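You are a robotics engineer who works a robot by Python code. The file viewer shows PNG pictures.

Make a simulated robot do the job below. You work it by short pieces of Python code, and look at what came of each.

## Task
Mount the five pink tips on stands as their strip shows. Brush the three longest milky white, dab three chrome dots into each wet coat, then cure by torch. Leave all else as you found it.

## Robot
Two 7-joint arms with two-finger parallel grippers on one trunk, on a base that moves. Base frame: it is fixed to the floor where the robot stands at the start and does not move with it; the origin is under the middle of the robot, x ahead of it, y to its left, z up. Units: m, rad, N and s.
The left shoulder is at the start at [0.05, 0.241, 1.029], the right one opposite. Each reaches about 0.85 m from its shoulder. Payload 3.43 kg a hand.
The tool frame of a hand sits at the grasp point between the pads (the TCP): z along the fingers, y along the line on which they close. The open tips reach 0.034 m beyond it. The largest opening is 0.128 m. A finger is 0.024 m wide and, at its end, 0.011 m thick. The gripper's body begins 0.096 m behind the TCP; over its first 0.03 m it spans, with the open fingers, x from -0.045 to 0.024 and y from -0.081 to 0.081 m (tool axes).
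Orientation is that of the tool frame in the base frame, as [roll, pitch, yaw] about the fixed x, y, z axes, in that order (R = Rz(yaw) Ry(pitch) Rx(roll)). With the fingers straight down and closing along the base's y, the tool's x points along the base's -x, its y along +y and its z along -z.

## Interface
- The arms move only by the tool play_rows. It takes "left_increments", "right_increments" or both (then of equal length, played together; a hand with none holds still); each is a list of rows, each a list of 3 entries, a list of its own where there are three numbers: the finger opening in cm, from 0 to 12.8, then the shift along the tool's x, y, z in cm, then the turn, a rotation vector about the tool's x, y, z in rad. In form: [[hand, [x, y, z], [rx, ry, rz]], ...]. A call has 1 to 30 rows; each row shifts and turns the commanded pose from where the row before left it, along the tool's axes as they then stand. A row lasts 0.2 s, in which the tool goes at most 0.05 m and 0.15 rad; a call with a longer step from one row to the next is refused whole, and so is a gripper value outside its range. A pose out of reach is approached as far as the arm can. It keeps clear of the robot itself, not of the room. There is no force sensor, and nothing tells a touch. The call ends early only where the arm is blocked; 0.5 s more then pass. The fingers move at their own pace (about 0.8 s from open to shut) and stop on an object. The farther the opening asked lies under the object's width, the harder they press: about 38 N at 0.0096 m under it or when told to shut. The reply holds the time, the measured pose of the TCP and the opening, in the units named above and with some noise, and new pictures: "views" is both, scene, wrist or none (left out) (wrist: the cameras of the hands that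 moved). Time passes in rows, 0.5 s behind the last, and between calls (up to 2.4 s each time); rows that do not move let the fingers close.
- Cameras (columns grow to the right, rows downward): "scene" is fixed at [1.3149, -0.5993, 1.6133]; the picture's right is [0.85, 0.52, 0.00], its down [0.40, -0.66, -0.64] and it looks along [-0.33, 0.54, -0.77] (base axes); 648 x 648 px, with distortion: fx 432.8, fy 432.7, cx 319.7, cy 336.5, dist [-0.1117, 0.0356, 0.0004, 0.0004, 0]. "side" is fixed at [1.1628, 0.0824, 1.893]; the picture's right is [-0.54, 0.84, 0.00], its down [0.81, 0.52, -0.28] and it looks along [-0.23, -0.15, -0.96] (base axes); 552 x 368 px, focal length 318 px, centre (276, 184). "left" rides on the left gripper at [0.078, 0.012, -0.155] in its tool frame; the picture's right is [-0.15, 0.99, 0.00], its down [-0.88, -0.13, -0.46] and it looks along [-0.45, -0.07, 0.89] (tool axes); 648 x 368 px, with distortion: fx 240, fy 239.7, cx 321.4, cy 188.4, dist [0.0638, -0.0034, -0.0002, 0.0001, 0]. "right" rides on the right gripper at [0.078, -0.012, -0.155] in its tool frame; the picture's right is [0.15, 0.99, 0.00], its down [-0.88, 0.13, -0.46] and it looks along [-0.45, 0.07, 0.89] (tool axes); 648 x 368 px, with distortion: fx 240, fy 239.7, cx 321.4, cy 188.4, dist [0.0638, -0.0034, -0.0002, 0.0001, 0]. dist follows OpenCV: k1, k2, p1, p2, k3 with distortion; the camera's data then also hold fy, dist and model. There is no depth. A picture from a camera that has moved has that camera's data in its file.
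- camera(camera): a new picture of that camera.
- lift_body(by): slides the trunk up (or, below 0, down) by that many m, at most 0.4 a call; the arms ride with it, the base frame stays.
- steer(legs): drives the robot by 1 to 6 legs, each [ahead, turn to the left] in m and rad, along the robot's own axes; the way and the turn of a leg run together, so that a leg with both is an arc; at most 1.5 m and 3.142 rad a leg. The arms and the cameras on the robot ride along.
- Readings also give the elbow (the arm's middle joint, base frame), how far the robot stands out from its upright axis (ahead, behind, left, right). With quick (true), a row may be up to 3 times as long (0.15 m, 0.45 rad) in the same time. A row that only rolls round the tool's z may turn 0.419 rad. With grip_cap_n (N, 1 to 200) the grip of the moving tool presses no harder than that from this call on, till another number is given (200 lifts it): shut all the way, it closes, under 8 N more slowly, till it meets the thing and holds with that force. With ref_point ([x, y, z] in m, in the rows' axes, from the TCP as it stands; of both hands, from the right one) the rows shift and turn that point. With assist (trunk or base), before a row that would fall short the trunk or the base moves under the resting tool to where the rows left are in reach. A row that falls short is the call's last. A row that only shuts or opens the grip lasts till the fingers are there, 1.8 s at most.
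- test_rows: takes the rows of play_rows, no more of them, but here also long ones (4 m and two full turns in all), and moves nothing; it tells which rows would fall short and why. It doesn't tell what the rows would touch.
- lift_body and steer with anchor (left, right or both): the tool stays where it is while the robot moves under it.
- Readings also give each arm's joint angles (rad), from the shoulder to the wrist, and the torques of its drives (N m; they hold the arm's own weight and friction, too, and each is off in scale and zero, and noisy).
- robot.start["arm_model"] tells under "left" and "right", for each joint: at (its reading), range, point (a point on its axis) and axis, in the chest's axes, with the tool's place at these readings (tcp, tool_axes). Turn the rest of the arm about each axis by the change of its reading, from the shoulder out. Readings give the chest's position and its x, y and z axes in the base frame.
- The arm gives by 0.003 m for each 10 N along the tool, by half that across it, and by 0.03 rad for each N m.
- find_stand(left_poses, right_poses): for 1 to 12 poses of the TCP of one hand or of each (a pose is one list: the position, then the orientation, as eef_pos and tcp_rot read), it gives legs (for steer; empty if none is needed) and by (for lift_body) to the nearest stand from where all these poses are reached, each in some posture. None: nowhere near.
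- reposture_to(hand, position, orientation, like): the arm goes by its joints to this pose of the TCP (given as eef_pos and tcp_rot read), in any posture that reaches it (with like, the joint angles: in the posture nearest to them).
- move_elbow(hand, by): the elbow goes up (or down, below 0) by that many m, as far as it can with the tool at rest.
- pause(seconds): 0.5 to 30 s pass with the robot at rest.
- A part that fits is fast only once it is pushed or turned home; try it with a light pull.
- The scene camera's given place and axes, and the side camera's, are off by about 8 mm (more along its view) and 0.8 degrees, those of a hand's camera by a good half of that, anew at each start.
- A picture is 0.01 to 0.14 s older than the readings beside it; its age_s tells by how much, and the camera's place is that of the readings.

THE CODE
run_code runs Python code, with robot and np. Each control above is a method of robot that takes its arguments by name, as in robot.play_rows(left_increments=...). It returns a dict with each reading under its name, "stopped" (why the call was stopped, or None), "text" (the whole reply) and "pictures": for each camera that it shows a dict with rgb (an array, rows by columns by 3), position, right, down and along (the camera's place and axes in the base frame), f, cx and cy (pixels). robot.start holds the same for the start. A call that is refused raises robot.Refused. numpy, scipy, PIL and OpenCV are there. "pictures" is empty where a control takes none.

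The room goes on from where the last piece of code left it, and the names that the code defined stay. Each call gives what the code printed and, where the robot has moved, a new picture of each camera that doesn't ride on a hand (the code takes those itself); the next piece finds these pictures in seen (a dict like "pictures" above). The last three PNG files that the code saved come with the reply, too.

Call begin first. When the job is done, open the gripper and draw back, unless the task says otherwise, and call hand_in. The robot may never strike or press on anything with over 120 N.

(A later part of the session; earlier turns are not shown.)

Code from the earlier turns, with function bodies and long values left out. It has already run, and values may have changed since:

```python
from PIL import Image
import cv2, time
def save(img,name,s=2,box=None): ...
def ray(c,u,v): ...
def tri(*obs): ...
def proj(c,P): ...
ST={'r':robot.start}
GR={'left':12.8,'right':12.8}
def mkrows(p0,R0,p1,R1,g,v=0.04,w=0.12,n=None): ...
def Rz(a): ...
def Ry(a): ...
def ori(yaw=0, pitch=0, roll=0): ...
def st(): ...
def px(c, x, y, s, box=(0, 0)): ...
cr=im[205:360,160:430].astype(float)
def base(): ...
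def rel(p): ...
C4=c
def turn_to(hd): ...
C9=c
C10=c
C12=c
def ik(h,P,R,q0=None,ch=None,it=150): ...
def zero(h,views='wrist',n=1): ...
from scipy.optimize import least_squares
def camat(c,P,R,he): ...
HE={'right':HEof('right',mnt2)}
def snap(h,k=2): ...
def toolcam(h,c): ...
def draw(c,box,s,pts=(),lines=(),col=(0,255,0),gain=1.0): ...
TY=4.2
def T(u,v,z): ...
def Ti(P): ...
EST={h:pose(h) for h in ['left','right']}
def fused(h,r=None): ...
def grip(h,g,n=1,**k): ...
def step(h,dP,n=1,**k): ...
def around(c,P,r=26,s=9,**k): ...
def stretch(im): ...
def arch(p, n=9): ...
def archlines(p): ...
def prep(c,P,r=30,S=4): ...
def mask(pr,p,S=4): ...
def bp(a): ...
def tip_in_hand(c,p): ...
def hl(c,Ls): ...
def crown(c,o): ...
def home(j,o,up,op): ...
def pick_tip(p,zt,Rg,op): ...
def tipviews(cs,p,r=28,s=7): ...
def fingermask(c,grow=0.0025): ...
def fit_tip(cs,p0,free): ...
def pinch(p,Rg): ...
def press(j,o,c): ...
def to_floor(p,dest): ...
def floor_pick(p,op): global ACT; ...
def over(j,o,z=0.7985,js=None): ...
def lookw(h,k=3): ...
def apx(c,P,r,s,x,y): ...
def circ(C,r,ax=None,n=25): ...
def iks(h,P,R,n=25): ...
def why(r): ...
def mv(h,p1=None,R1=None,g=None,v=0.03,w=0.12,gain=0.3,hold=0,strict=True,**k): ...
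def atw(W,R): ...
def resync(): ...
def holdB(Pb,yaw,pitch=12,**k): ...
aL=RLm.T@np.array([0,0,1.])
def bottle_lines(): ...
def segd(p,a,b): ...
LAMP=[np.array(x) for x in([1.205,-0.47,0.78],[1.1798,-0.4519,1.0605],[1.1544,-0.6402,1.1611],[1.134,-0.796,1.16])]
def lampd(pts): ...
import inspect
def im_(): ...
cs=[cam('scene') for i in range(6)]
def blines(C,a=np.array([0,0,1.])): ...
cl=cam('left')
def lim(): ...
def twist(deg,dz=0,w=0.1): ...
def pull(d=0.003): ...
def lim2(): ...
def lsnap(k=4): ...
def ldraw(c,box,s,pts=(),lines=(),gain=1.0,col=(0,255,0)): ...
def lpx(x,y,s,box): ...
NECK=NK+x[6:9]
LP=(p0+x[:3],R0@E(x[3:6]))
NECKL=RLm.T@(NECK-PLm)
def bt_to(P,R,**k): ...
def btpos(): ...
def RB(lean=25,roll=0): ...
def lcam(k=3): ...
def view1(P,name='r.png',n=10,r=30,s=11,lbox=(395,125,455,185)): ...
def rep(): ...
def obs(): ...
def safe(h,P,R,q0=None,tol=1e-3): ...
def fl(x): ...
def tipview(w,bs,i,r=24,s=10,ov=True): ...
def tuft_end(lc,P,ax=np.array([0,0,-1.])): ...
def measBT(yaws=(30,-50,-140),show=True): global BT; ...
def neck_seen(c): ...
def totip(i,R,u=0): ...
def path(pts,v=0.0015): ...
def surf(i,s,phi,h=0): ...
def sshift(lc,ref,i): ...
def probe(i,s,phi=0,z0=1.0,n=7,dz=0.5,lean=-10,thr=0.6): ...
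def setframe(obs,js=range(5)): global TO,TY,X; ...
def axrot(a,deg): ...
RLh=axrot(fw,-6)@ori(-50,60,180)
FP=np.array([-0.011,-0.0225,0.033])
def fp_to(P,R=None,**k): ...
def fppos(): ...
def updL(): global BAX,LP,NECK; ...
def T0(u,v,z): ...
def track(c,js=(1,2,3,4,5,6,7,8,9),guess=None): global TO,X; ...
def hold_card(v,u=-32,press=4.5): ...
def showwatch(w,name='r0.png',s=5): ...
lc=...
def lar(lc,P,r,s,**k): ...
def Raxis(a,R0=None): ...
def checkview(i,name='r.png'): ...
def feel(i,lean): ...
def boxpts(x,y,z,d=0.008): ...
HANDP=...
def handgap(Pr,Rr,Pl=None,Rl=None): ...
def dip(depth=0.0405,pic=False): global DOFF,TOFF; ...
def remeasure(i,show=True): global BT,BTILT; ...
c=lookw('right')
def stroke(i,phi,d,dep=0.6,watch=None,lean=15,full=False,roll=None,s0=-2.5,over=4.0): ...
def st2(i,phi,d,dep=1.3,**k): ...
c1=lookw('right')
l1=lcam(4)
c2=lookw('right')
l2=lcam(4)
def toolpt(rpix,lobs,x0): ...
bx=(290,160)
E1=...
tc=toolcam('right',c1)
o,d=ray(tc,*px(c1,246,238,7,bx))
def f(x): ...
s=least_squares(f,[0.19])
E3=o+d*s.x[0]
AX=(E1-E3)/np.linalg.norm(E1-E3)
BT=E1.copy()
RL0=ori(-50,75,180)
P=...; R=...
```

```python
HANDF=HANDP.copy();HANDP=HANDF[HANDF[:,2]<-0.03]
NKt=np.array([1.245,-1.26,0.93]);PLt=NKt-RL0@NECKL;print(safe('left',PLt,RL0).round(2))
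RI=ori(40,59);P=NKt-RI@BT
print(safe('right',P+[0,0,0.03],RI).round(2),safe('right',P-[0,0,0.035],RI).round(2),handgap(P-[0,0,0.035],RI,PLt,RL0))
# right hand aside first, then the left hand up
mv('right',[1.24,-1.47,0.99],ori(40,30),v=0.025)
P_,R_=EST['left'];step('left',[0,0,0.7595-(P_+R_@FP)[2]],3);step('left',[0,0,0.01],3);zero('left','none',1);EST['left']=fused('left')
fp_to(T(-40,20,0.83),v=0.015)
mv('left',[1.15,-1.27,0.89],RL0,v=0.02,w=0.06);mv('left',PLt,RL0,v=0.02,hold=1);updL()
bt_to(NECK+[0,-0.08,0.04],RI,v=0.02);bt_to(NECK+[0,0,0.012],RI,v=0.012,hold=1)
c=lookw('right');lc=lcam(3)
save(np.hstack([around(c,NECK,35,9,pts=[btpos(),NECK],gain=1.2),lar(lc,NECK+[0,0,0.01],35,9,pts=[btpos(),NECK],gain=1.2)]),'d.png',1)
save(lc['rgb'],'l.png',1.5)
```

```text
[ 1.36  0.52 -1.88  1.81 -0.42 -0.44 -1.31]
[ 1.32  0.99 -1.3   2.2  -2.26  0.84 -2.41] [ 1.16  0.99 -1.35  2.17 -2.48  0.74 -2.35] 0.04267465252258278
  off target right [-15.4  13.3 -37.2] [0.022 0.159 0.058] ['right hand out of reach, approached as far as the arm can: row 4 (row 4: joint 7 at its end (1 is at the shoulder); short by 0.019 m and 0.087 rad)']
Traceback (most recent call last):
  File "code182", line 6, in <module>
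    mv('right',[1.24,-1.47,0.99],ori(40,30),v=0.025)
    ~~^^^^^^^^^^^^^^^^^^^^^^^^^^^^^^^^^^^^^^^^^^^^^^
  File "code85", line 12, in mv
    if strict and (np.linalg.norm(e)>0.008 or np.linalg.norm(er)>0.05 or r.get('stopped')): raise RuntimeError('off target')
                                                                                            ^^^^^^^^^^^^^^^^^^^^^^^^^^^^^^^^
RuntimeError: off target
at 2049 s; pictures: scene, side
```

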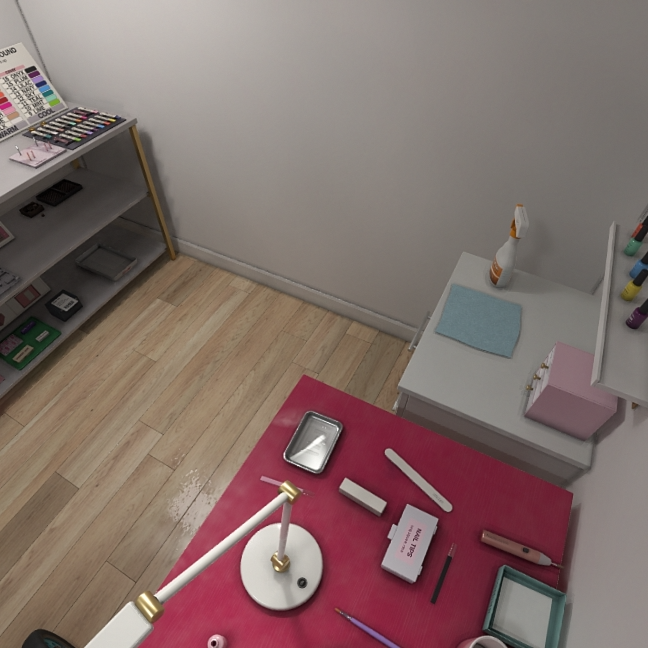

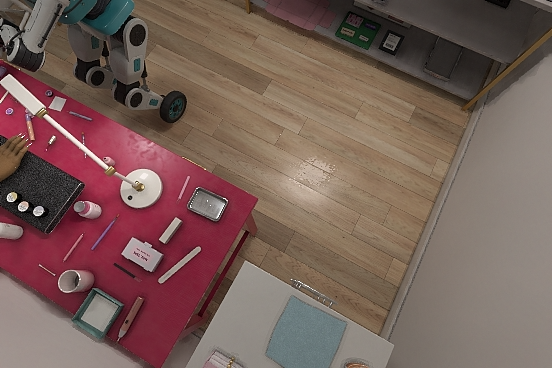

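```python
def testpath(h,wps,v=0.045,w=0.14):
    p0,R0=EST[h];rows=[]
    for P,R in wps:
        rr=mkrows(p0,R0,np.array(P,float),R,GR[h],n=max(2,28//len(wps)));rows+=rr;p0,R0=np.array(P,float),R
    t=robot.test_rows(**{h+'_increments':rows[:30]});ok='every row is in reach' in t['text']
    if not ok: print('TEST',t['text'][:400])
    return ok
def go(h,wps,**k):
    if not testpath(h,wps): raise RuntimeError('path not reachable')
    for P,R in wps: r=mv(h,P,R,**k)
    return r
zero('right','none',1);EST['right']=fused('right');print(ST['r']['right_joint angles'])
RI=ori(35,59);Pn=NKt-RI@BT
wps=[([1.27,-1.42,1.02],ori(10,30)),([1.27,-1.38,1.02],ori(15,55)),(Pn+[0,-0.07,0.05],RI),(Pn+[0,0,0.012],RI),(Pn-[0,0,0.035],RI)]
print(testpath('right',wps),handgap(Pn-[0,0,0.035],RI,PLt,RL0))
go('right',wps[:1],v=0.025,gain=1)
P_,R_=EST['left'];step('left',[0,0,0.7595-(P_+R_@FP)[2]],3);step('left',[0,0,0.01],3);zero('left','none',1);EST['left']=fused('left')
go('left',[(T(-40,20,0.83)-RLh@FP,RLh),([1.15,-1.25,0.89],RL0),(PLt,RL0)],v=0.018,w=0.06,hold=1);updL()
go('right',wps[1:3],v=0.02);bt_to(NECK+[0,0,0.012],RI,v=0.012,hold=1)
c=lookw('right');lc=lcam(3)
save(np.hstack([around(c,NECK,35,9,pts=[btpos(),NECK],gain=1.2),lar(lc,NECK+[0,0,0.01],35,9,pts=[btpos(),NECK],gain=1.2)]),'d.png',1)
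save(lc['rgb'],'l.png',1.5)
```

```text
[1.524, 1.096, -1.375, 1.82, -1.595, 1.365, -3.011]
True 0.03979077507484655
at 2063 s; pictures: scene, side, d.png, l.png
```

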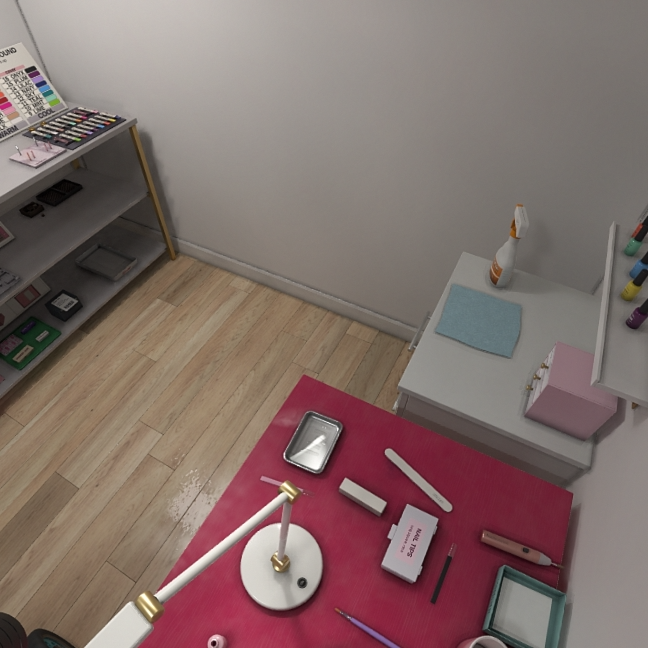

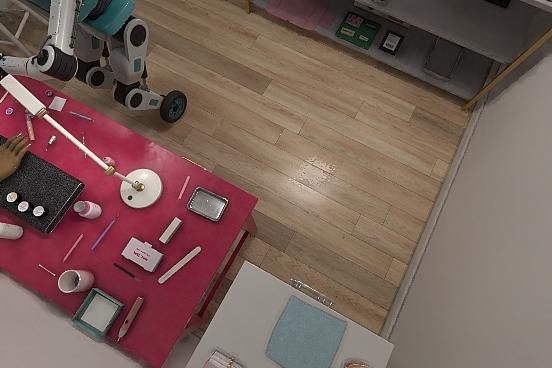

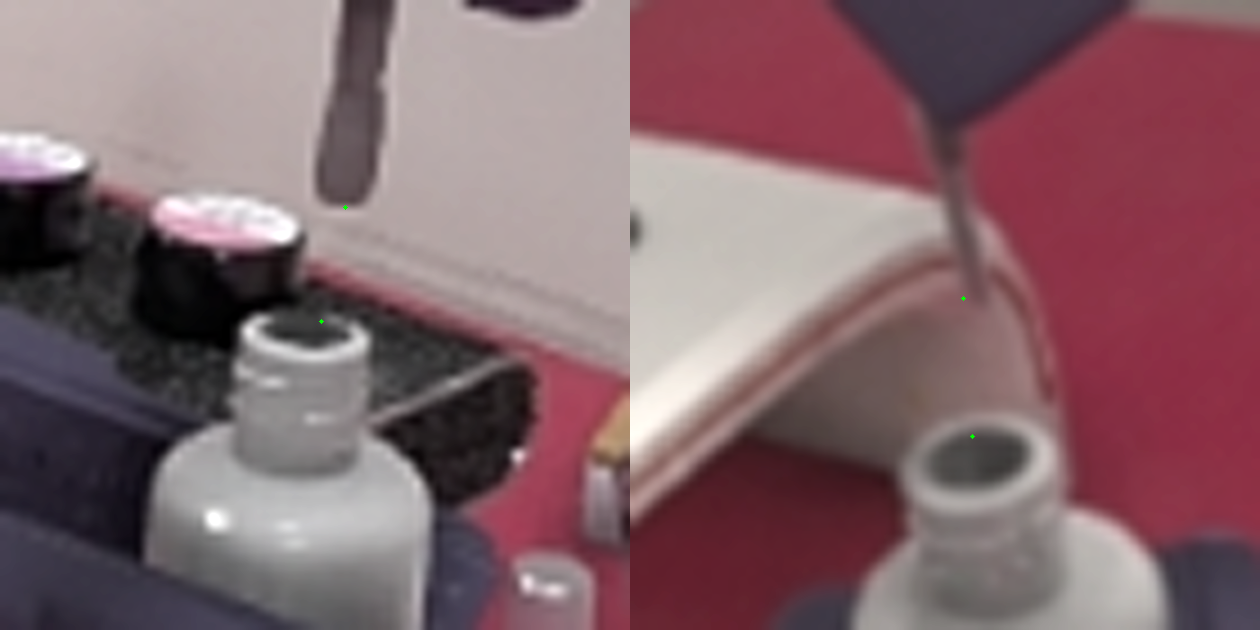

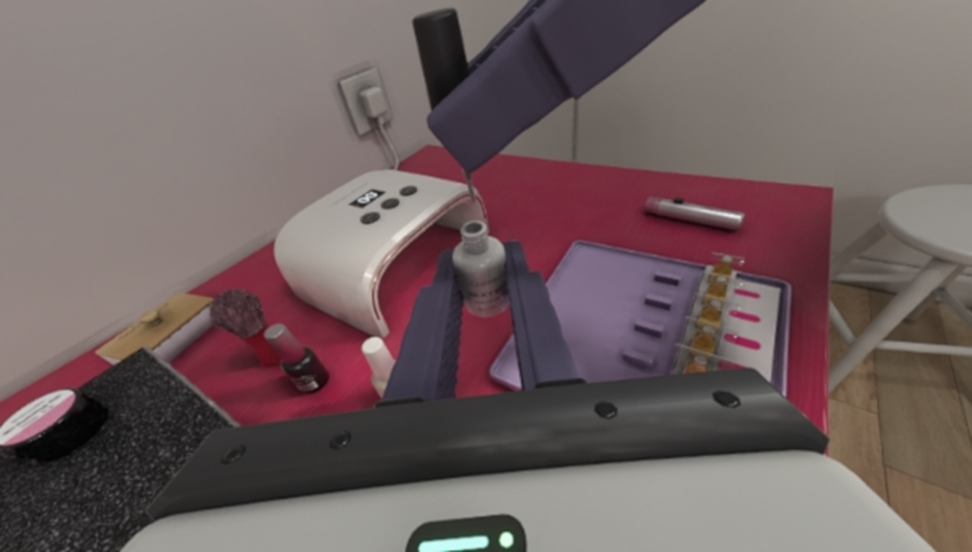

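```python
def lapx(lc,P,r,s,x,y):
    u,v=proj(lc,P);u=int(u);v=int(v);return (lc,)+lpx(x,y,s,(u-r,v-r))
Pq=NECK+[0,0,0.01]
n,res=tri(apx(c,NECK,35,9,305,331),lapx(lc,Pq,35,9,348,461));print((n-NECK)*1000,res)
b,res=tri(apx(c,NECK,35,9,346,207),lapx(lc,Pq,35,9,350,305));print((b-btpos())*1000,res)
BT=c['Rt'].T@(b-c['Pt']);print(BT)
Rl=LP[1]@HE['left'][1].T;Pl=LP[0]-Rl@HE['left'][0]
NECKL0=NECKL.copy();aL0=aL.copy();NECKL=Rl.T@(n-Pl);d=NECKL-NECKL0;print(NECKL0,NECKL)
tilt=np.degrees(-(d@np.array([0.259,0,0.966]))/0.034);print('tilt',tilt)
aL=Ry(tilt)@aL0;print(aL)
RL0=ori(-50,75-tilt,180);print(RL0@aL)
mv('left',n-RL0@NECKL,RL0,hold=1);updL()
bt_to(NECK+[0,0,0.004],RI,v=0.004,hold=1)
c=lookw('right');lc=lcam(3);Pq=NECK+[0,0,0.003]
save(np.hstack([around(c,NECK,28,11,pts=[btpos(),NECK],gain=1.2),lar(lc,Pq,28,11,pts=[btpos(),NECK],gain=1.2)]),'d.png',1)
```

```text
[-1.0604  1.0037 -1.2687] [0.0002, 0.0002]
[-0.8818 -0.5943 -0.1535] [0.0005, 0.0005]
[ 0.0291 -0.0001  0.047 ]
[ 0.0332 -0.      0.0052] [0.0316 0.0001 0.0041]
tilt 2.4552525385099058
[ 0.954  0.002 -0.3  ]
[-0.0015 -0.0013  1.    ]
at 2065 s; pictures: scene, side, d.png
```

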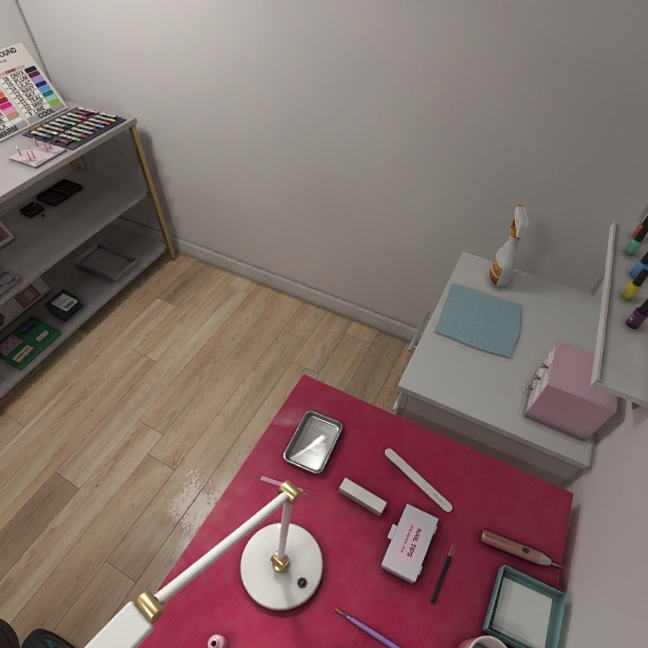

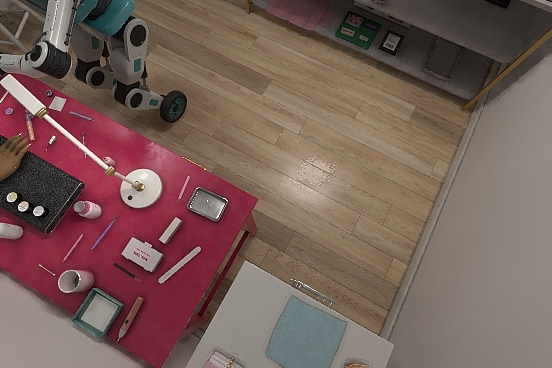

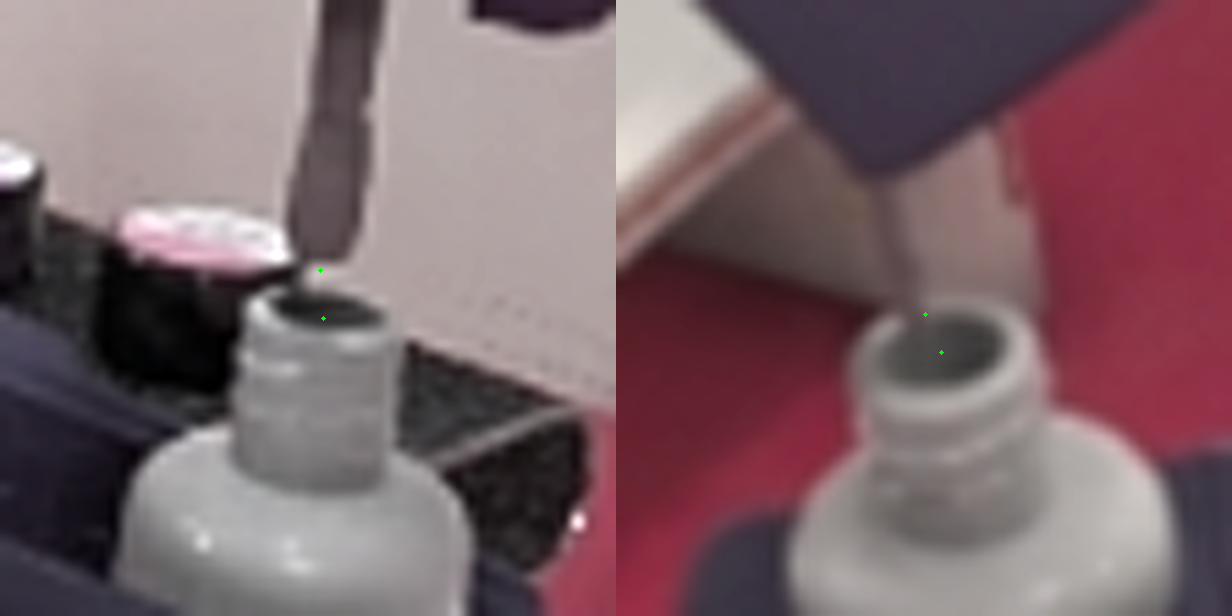

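```python
step('right',Rz(220)@[0.0011,0,0]+Rz(-55)@[0.0005,0,0])
ims=[]
def two(P=None):
    c=snap('right',1);c=camat(c,*fused('right'),HE['right']);lc=lcam(2);P=NECK+[0,0,0.005] if P is None else P
    return np.vstack([around(c,P,36,5,gain=1.2),lar(lc,P,36,5,gain=1.2)])
step('right',[0,0,-0.0065],3);ims.append(two());rep()
z=(fused('right')[0]+RI@BT-NECK)[2];assert z<-0.001
step('right',[0,0,-0.004],2);ims.append(two());rep()
save(np.hstack(ims),'d.png',1)
```

```text
[-0.2  0.5 -3. ] [-0.6 -0.3 -2.9] [10.29, 1.13, 6.8, 0.72, -0.63, -0.57, 0.01] [1.2353, -1.2473, 0.8994]
[ 0.4  0.4 -7.8] [-0.6 -0.3 -6.9] [10.35, 1.41, 6.55, 1.15, -0.63, -0.54, 0.06] [1.2353, -1.2473, 0.8994]
at 2069 s; pictures: scene, side, d.png
```

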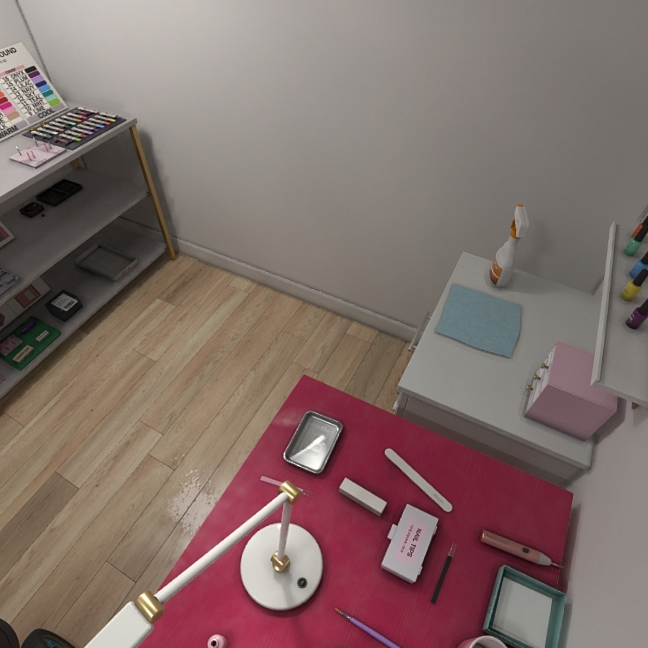

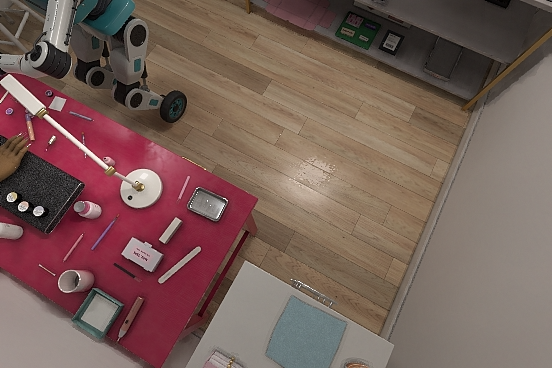

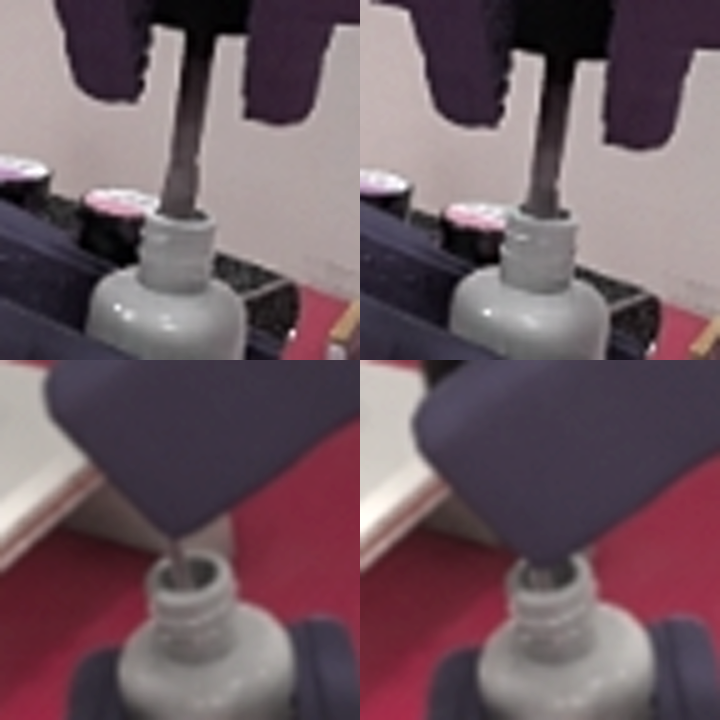

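```python
ims=[]
step('right',Rz(220)@[0.0006,0,0]+np.array([0,0,-0.016]),8);ims.append(two());rep()
step('right',[0,0,-0.0075],4);ims.append(two());rep()
grip('right',2.0,2);ims.append(two())
grip('right',3.4,2);ims.append(two())
save(np.hstack(ims),'d.png',1)
```

```text
[ -0.4   0.7 -24.2] [ -1.1  -0.7 -22.9] [10.33, 1.62, 6.74, 1.25, -0.61, -0.53, 0.08] [1.2353, -1.2473, 0.8994]
[  1.5   0.3 -31. ] [ -1.1  -0.7 -30.4] [10.42, 1.32, 6.48, 1.34, -0.63, -0.56, 0.04] [1.2353, -1.2473, 0.8994]
at 2076 s; pictures: scene, side, d.png
```

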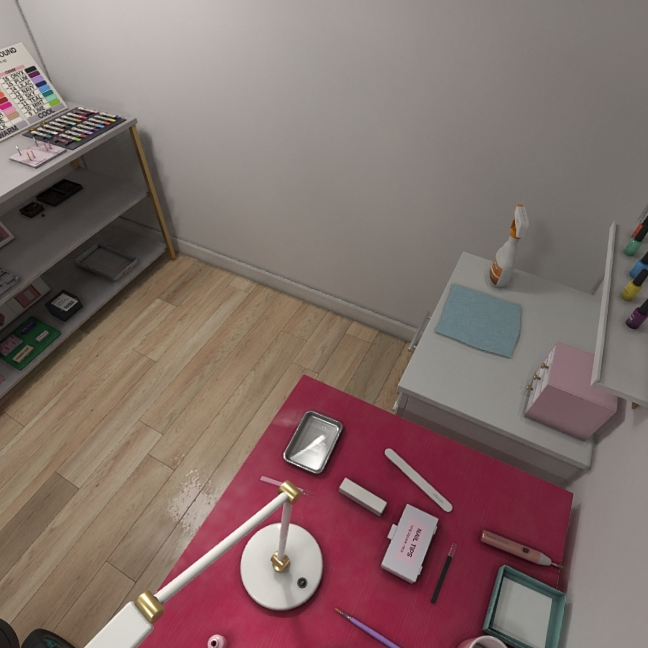

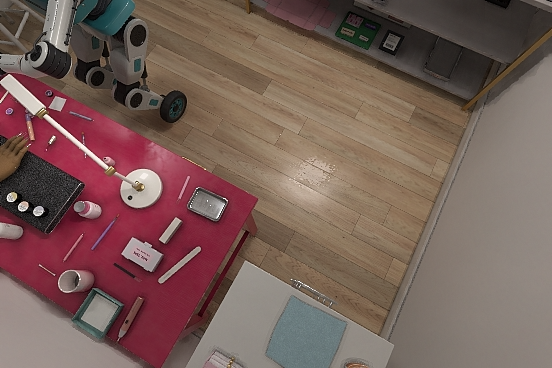

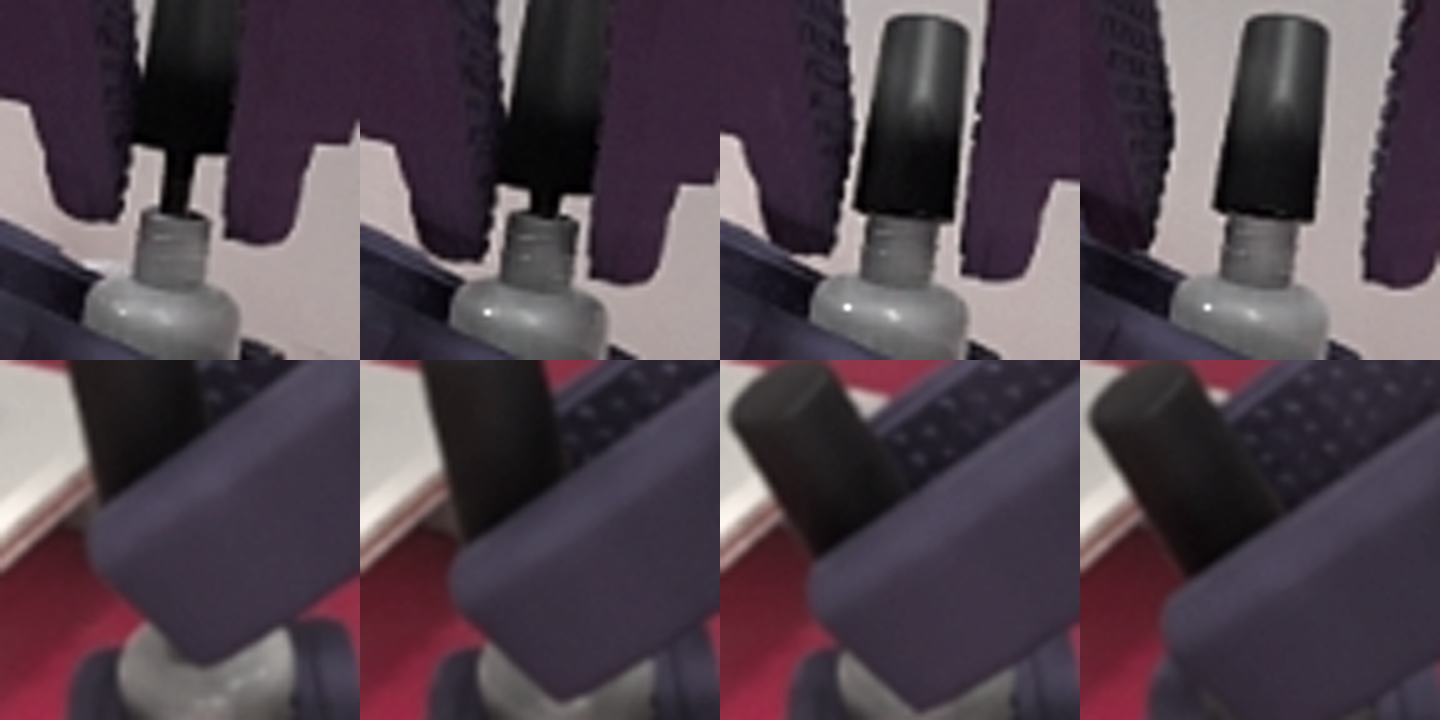

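```python
P,R=EST['right']
mv('right',P-R[:,2]*0.05+[0,0,0.01],R,v=0.012)
PC=NECK+[0,0,0.0305]
go('right',[(PC+[-0.03,-0.06,0.085],ori(15,45)),(PC+[-0.005,-0.02,0.075],ori(-20,10)),(PC+[0,0,0.06],ori(-50))],v=0.02,g=5.5)
c=lookw('right');lc=lcam(3);n=NECK
save(np.hstack([around(c,NECK+[0,0,0.015],40,8,pts=[NECK,NECK+[0,0,0.033]],gain=1.4),lar(lc,NECK+[0,0,0.015],40,8,pts=[NECK,NECK+[0,0,0.033]],gain=1.4)]),'d.png',1)
```

```text
at 2082 s; pictures: scene, side, d.png
```

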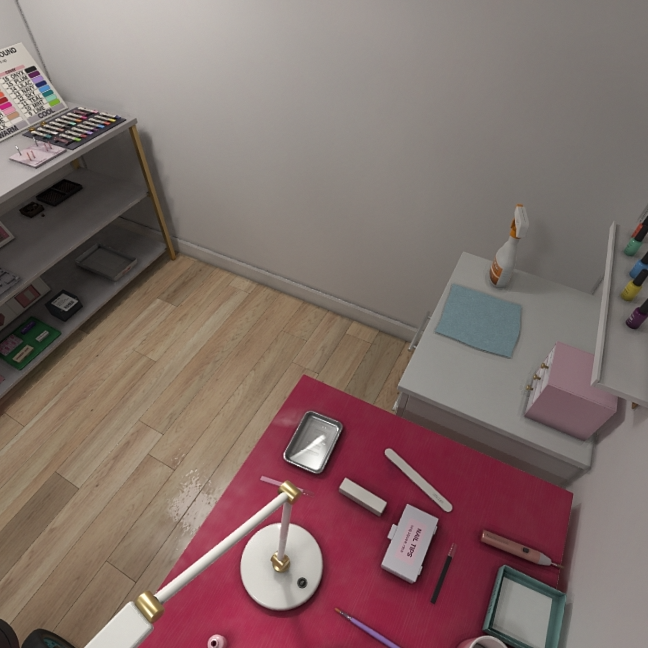

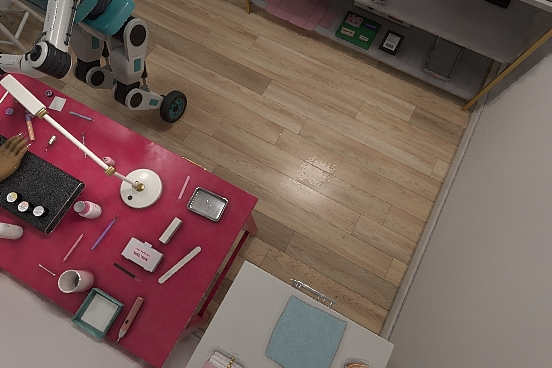

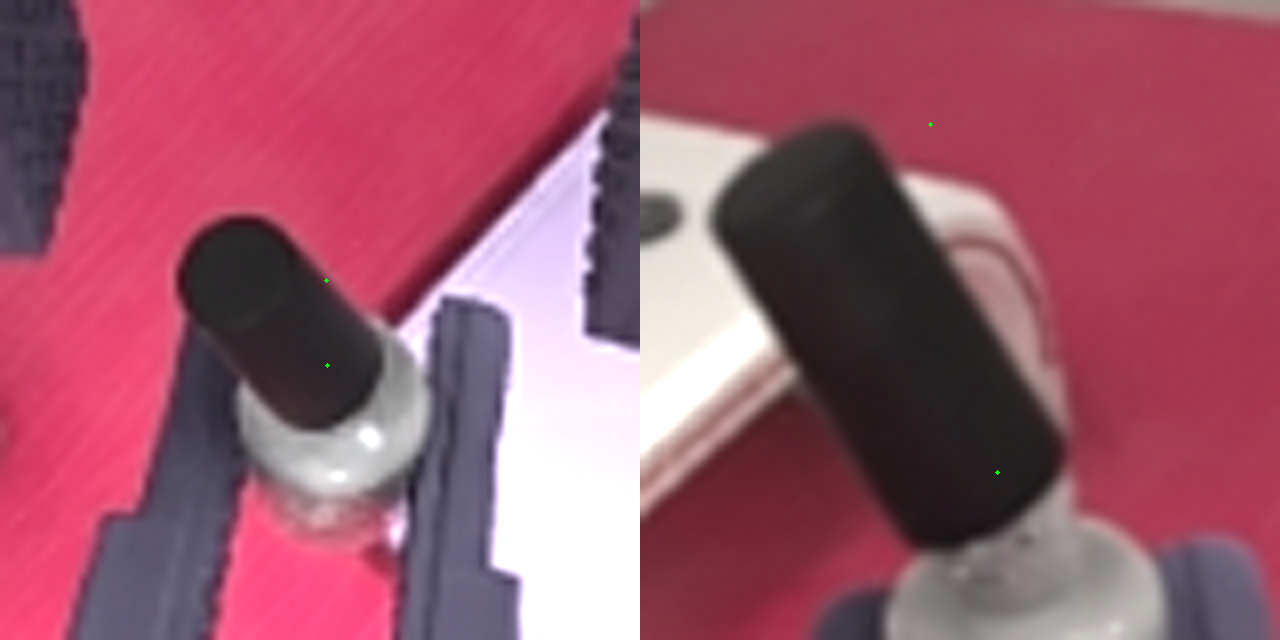

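```python
mv('right',NECK+[0,0,0.038],ori(-50),v=0.01,hold=1,gain=0)
ims=[two(NECK+[0,0,0.01])]
for g in (3.6,3.0,2.4,1.95):
    grip('right',g,2)
    if g<2.5: ims.append(two(NECK+[0,0,0.01]))
grip('right',2.8,2);ims.append(two(NECK+[0,0,0.01]))
save(np.hstack(ims),'d.png',1)
```

```text
at 2091 s; pictures: scene, side, d.png
```

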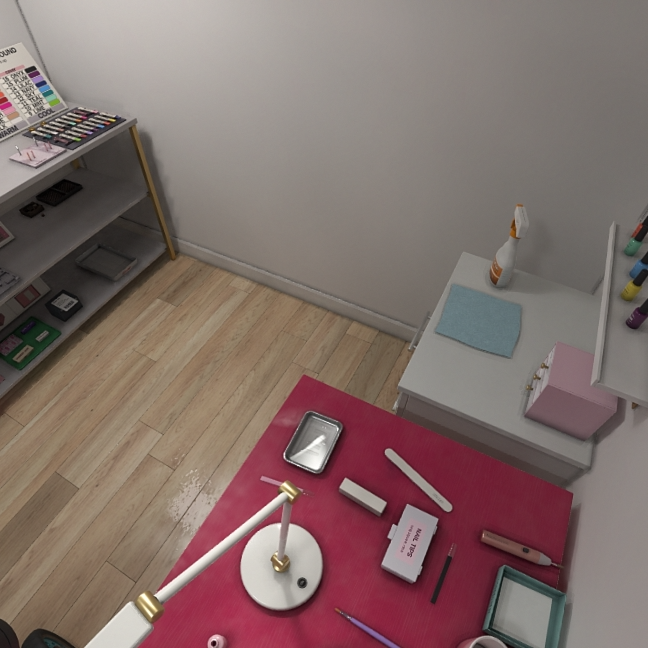

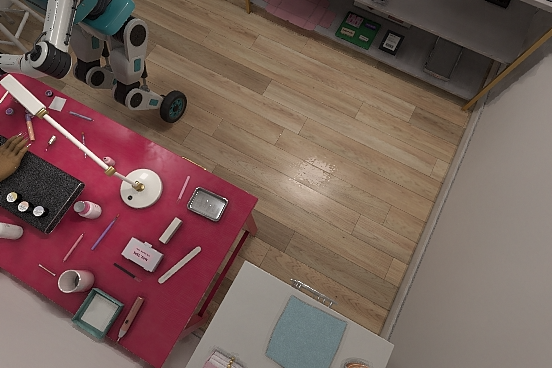

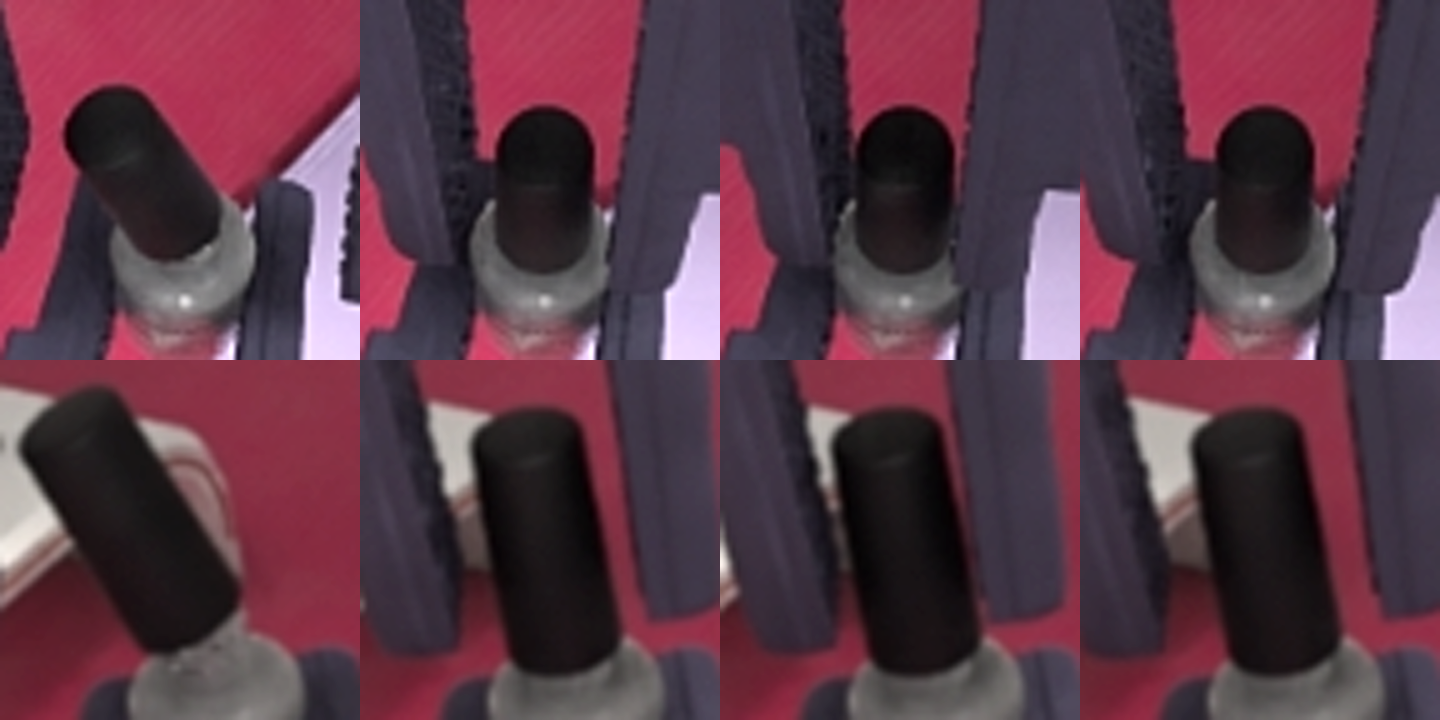

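```python
mv('right',NECK+[0,0,0.085],ori(-50),v=0.015,g=4)
save(fl(C4),'a.png',8,(230,95,395,195))
a=np.array(Image.fromarray(fl(C9)).crop((60,20,190,145)).resize((780,750),Image.LANCZOS))
x=C10['rgb'][::-1,::-1] if C10['down'][2]>0 else C10['rgb']
b=np.array(Image.fromarray(np.ascontiguousarray(x)).crop((290,115,390,211)).resize((780,750),Image.LANCZOS))
save(np.hstack([a,b]),'b.png',1)
save(fl(C12),'c.png',4,(170,200,560,368))
```

```text
at 2092 s; pictures: scene, side, a.png, b.png, c.png
```

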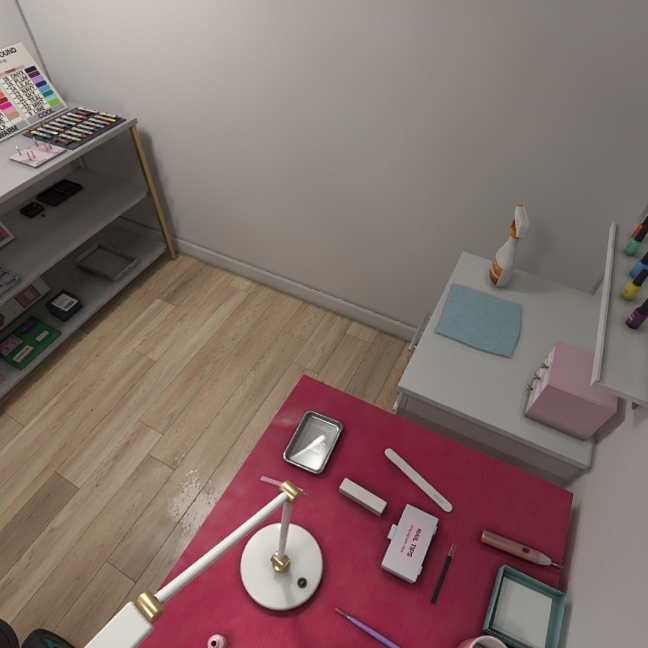

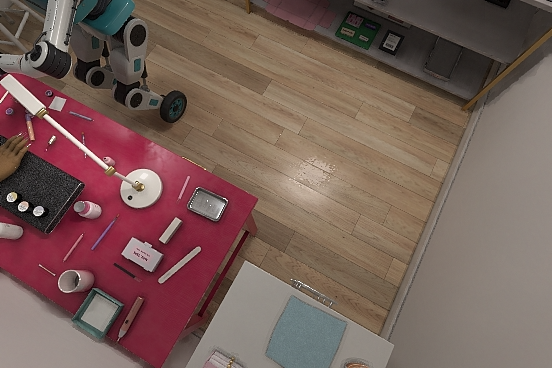

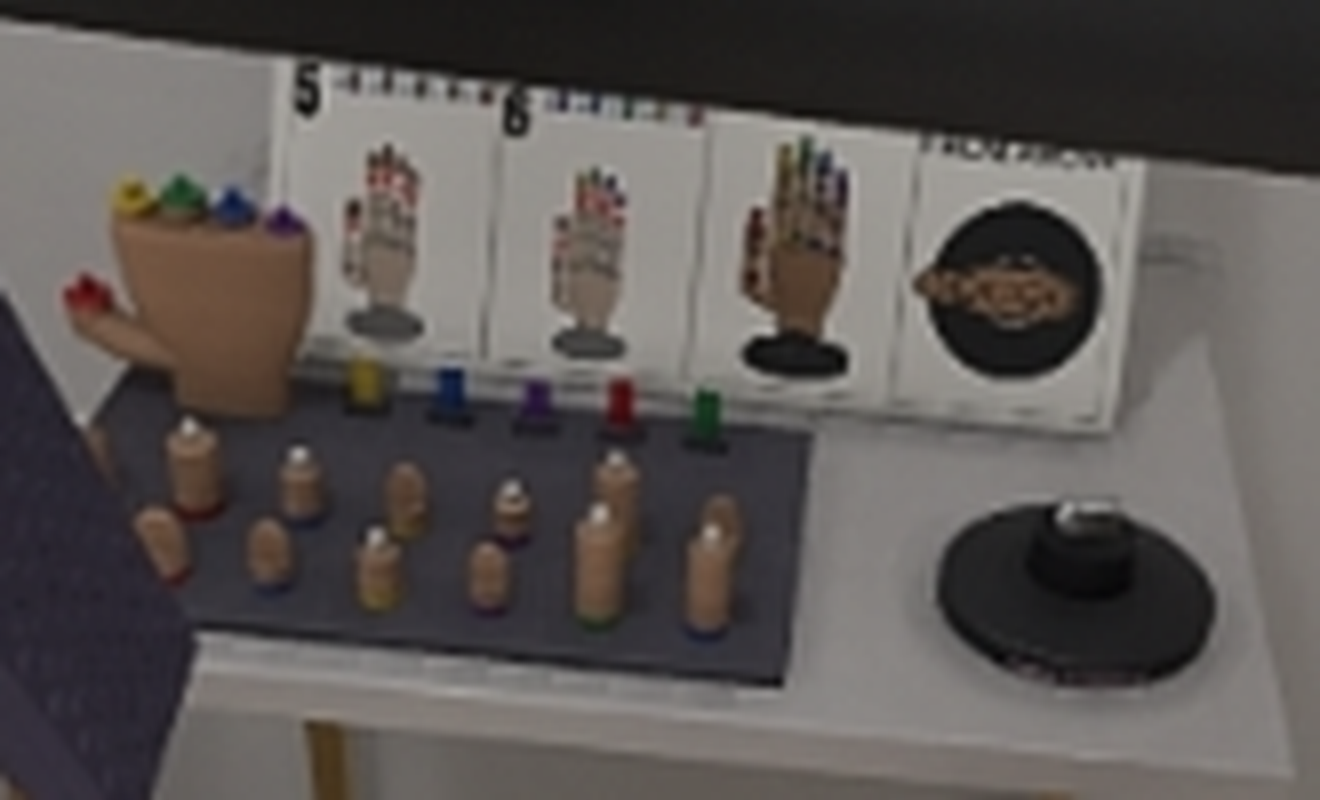

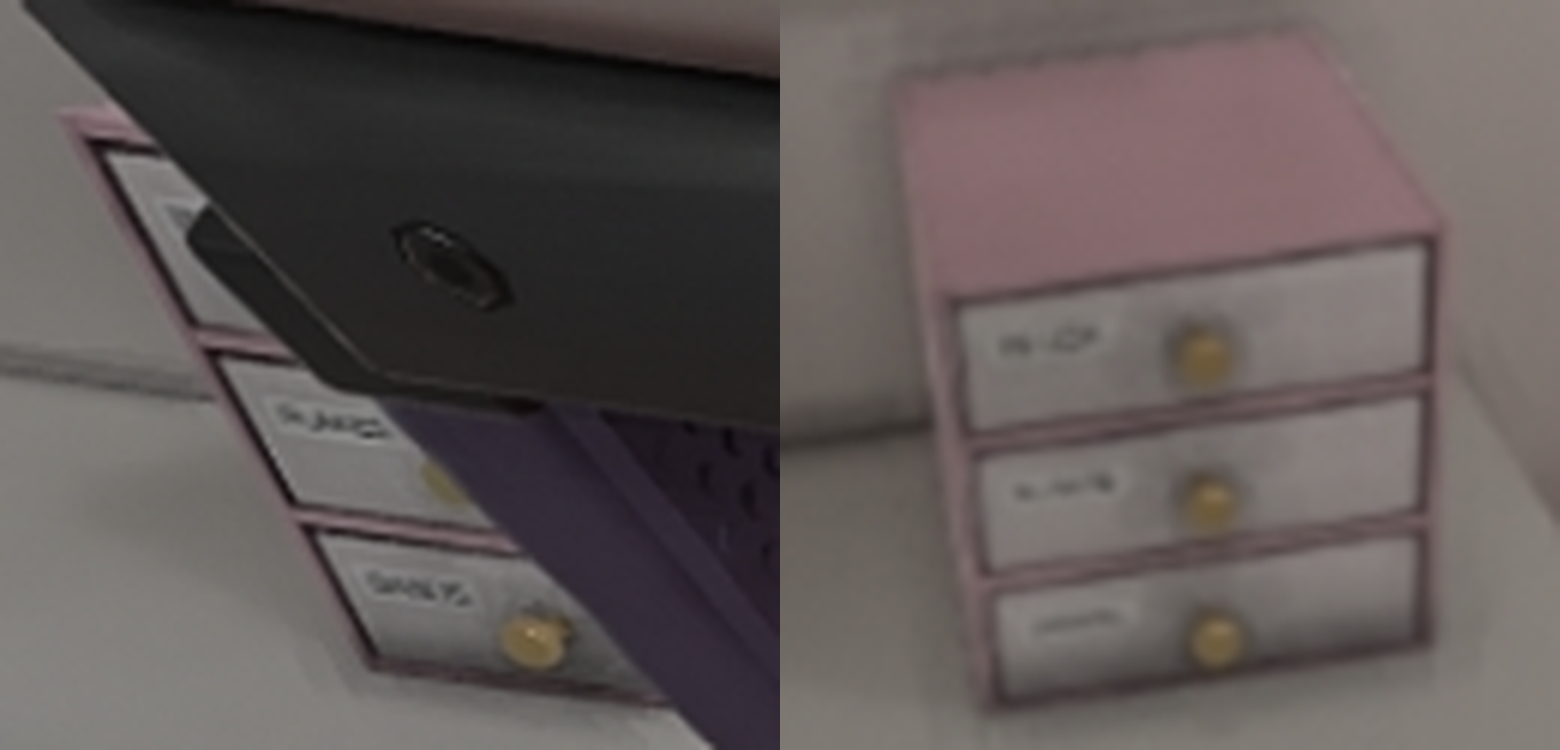

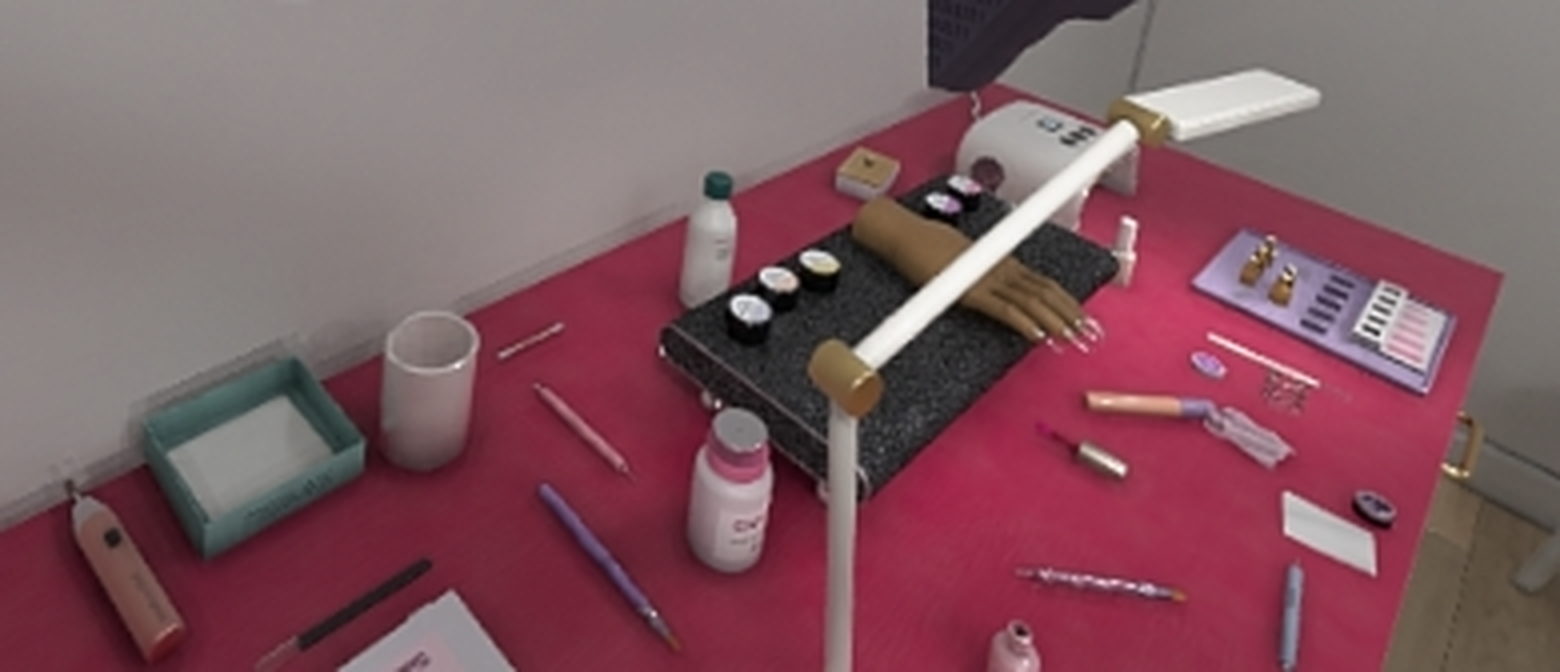

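```python
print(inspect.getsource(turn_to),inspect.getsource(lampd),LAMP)
b,h=base()
PLp=rel([0.36,0.13,0.95]);RLp=ori(h-60,72.5,180)
PRp=rel([0.38,-0.27,1.0]);RRp=ori(h-20,10)
print(ik('left',PLp,RLp)[:2],ik('right',PRp,RRp)[:2])
go('right',[([1.2,-1.38,1.03],ori(-30,5)),(PRp,RRp)],v=0.03)
go('left',[([1.15,-1.18,0.95],ori(-52,72.5,180)),(PLp,RLp)],v=0.02,w=0.06)
st()
```

```text
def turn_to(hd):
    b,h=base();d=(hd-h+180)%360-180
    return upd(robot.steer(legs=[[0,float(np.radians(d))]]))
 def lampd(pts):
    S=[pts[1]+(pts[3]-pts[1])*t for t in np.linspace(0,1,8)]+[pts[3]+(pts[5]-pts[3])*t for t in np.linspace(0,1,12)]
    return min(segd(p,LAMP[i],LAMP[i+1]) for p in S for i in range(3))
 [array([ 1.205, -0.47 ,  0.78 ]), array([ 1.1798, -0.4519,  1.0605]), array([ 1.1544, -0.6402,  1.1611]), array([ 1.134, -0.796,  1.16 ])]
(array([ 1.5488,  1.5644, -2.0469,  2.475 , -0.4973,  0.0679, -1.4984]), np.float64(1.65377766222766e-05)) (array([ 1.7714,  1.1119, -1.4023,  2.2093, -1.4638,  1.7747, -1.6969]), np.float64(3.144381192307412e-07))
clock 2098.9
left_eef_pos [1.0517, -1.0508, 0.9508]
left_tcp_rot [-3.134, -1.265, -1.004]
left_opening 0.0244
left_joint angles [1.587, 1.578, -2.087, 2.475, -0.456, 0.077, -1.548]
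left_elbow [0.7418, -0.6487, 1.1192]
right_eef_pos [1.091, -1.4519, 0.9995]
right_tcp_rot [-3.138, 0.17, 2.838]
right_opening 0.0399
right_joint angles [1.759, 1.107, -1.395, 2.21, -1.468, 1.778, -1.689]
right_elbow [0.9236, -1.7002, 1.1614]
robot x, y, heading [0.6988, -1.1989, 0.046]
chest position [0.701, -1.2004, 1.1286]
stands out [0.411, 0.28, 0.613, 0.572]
at 2099 s; pictures: scene, side
```

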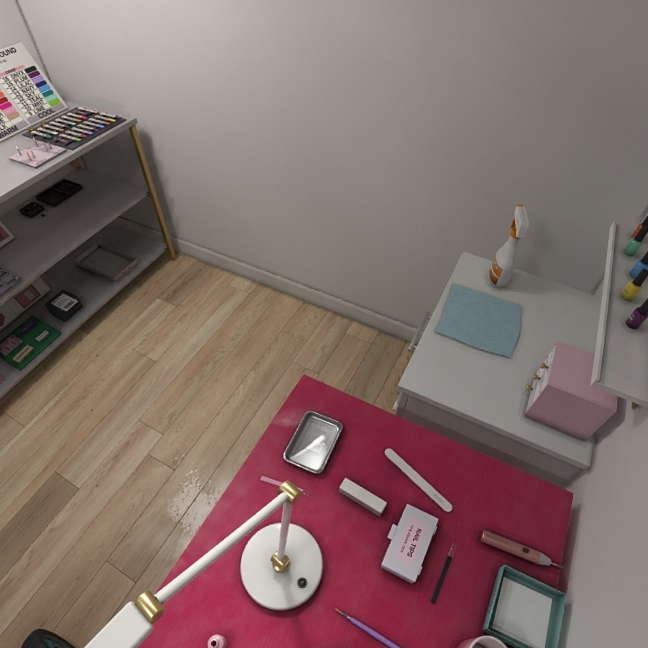

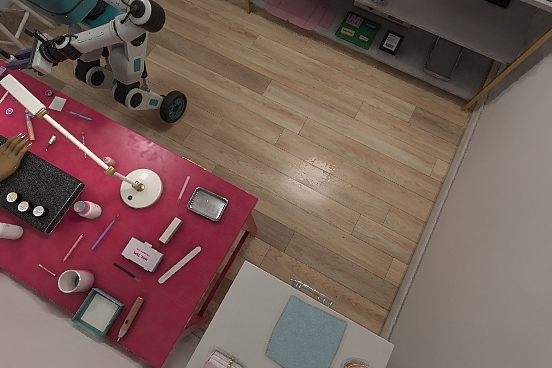

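```python
from PIL import Image
cs=snap('scene',3);cr=snap('right',3);cl=snap('left',3)
Image.fromarray(cv2.resize(cs['rgb'],None,fx=2,fy=2,interpolation=cv2.INTER_CUBIC)).save('a.png')
Image.fromarray(cv2.resize(cr['rgb'][::-1,::-1],None,fx=2,fy=2,interpolation=cv2.INTER_CUBIC)).save('b.png')
Image.fromarray(cv2.resize(cl['rgb'],None,fx=2,fy=2,interpolation=cv2.INTER_CUBIC)).save('c.png')
st()
```

```text
Traceback (most recent call last):
  File "code193", line 2, in <module>
    cs=snap('scene',3);cr=snap('right',3);cl=snap('left',3)
  File "code36", line 3, in snap
    r=zero(h,'wrist',2);cs=[r['pictures'][h]]+[robot.camera(camera=h)['pictures'][h] for i in range(k-1)]
  File "code31", line 3, in zero
    def zero(h,views='wrist',n=1): return upd(robot.play_rows(**{h+'_increments':[[GR[h],[0,0,0],[0,0,0]]]*n},views=views))
                                                                                   ~~^^^
KeyError: 'scene'
at 2099 s; pictures: none, as the robot has not moved
```

```python
cs=robot.camera(camera='scene')['pictures']['scene'];cr=snap('right',3);cl=snap('left',3)
save(cs['rgb'],'a.png',2);save(np.ascontiguousarray(cr['rgb'][::-1,::-1]),'b.png',2);save(cl['rgb'],'c.png',2)
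st()
```

```text
clock 2099.8
left_eef_pos [1.052, -1.0508, 0.9508]
left_tcp_rot [-3.135, -1.266, -1.005]
left_opening 0.0244
left_joint angles [1.587, 1.576, -2.089, 2.475, -0.456, 0.075, -1.548]
left_elbow [0.7418, -0.6487, 1.1192]
right_eef_pos [1.0909, -1.4517, 0.9997]
right_tcp_rot [-3.138, 0.17, 2.838]
right_opening 0.0399
right_joint angles [1.759, 1.107, -1.395, 2.21, -1.468, 1.778, -1.689]
right_elbow [0.9236, -1.7002, 1.1614]
robot x, y, heading [0.6988, -1.1989, 0.046]
chest position [0.7009, -1.2003, 1.1286]
stands out [0.41, 0.28, 0.613, 0.572]
at 2100 s; pictures: scene, side, a.png, b.png, c.png
```

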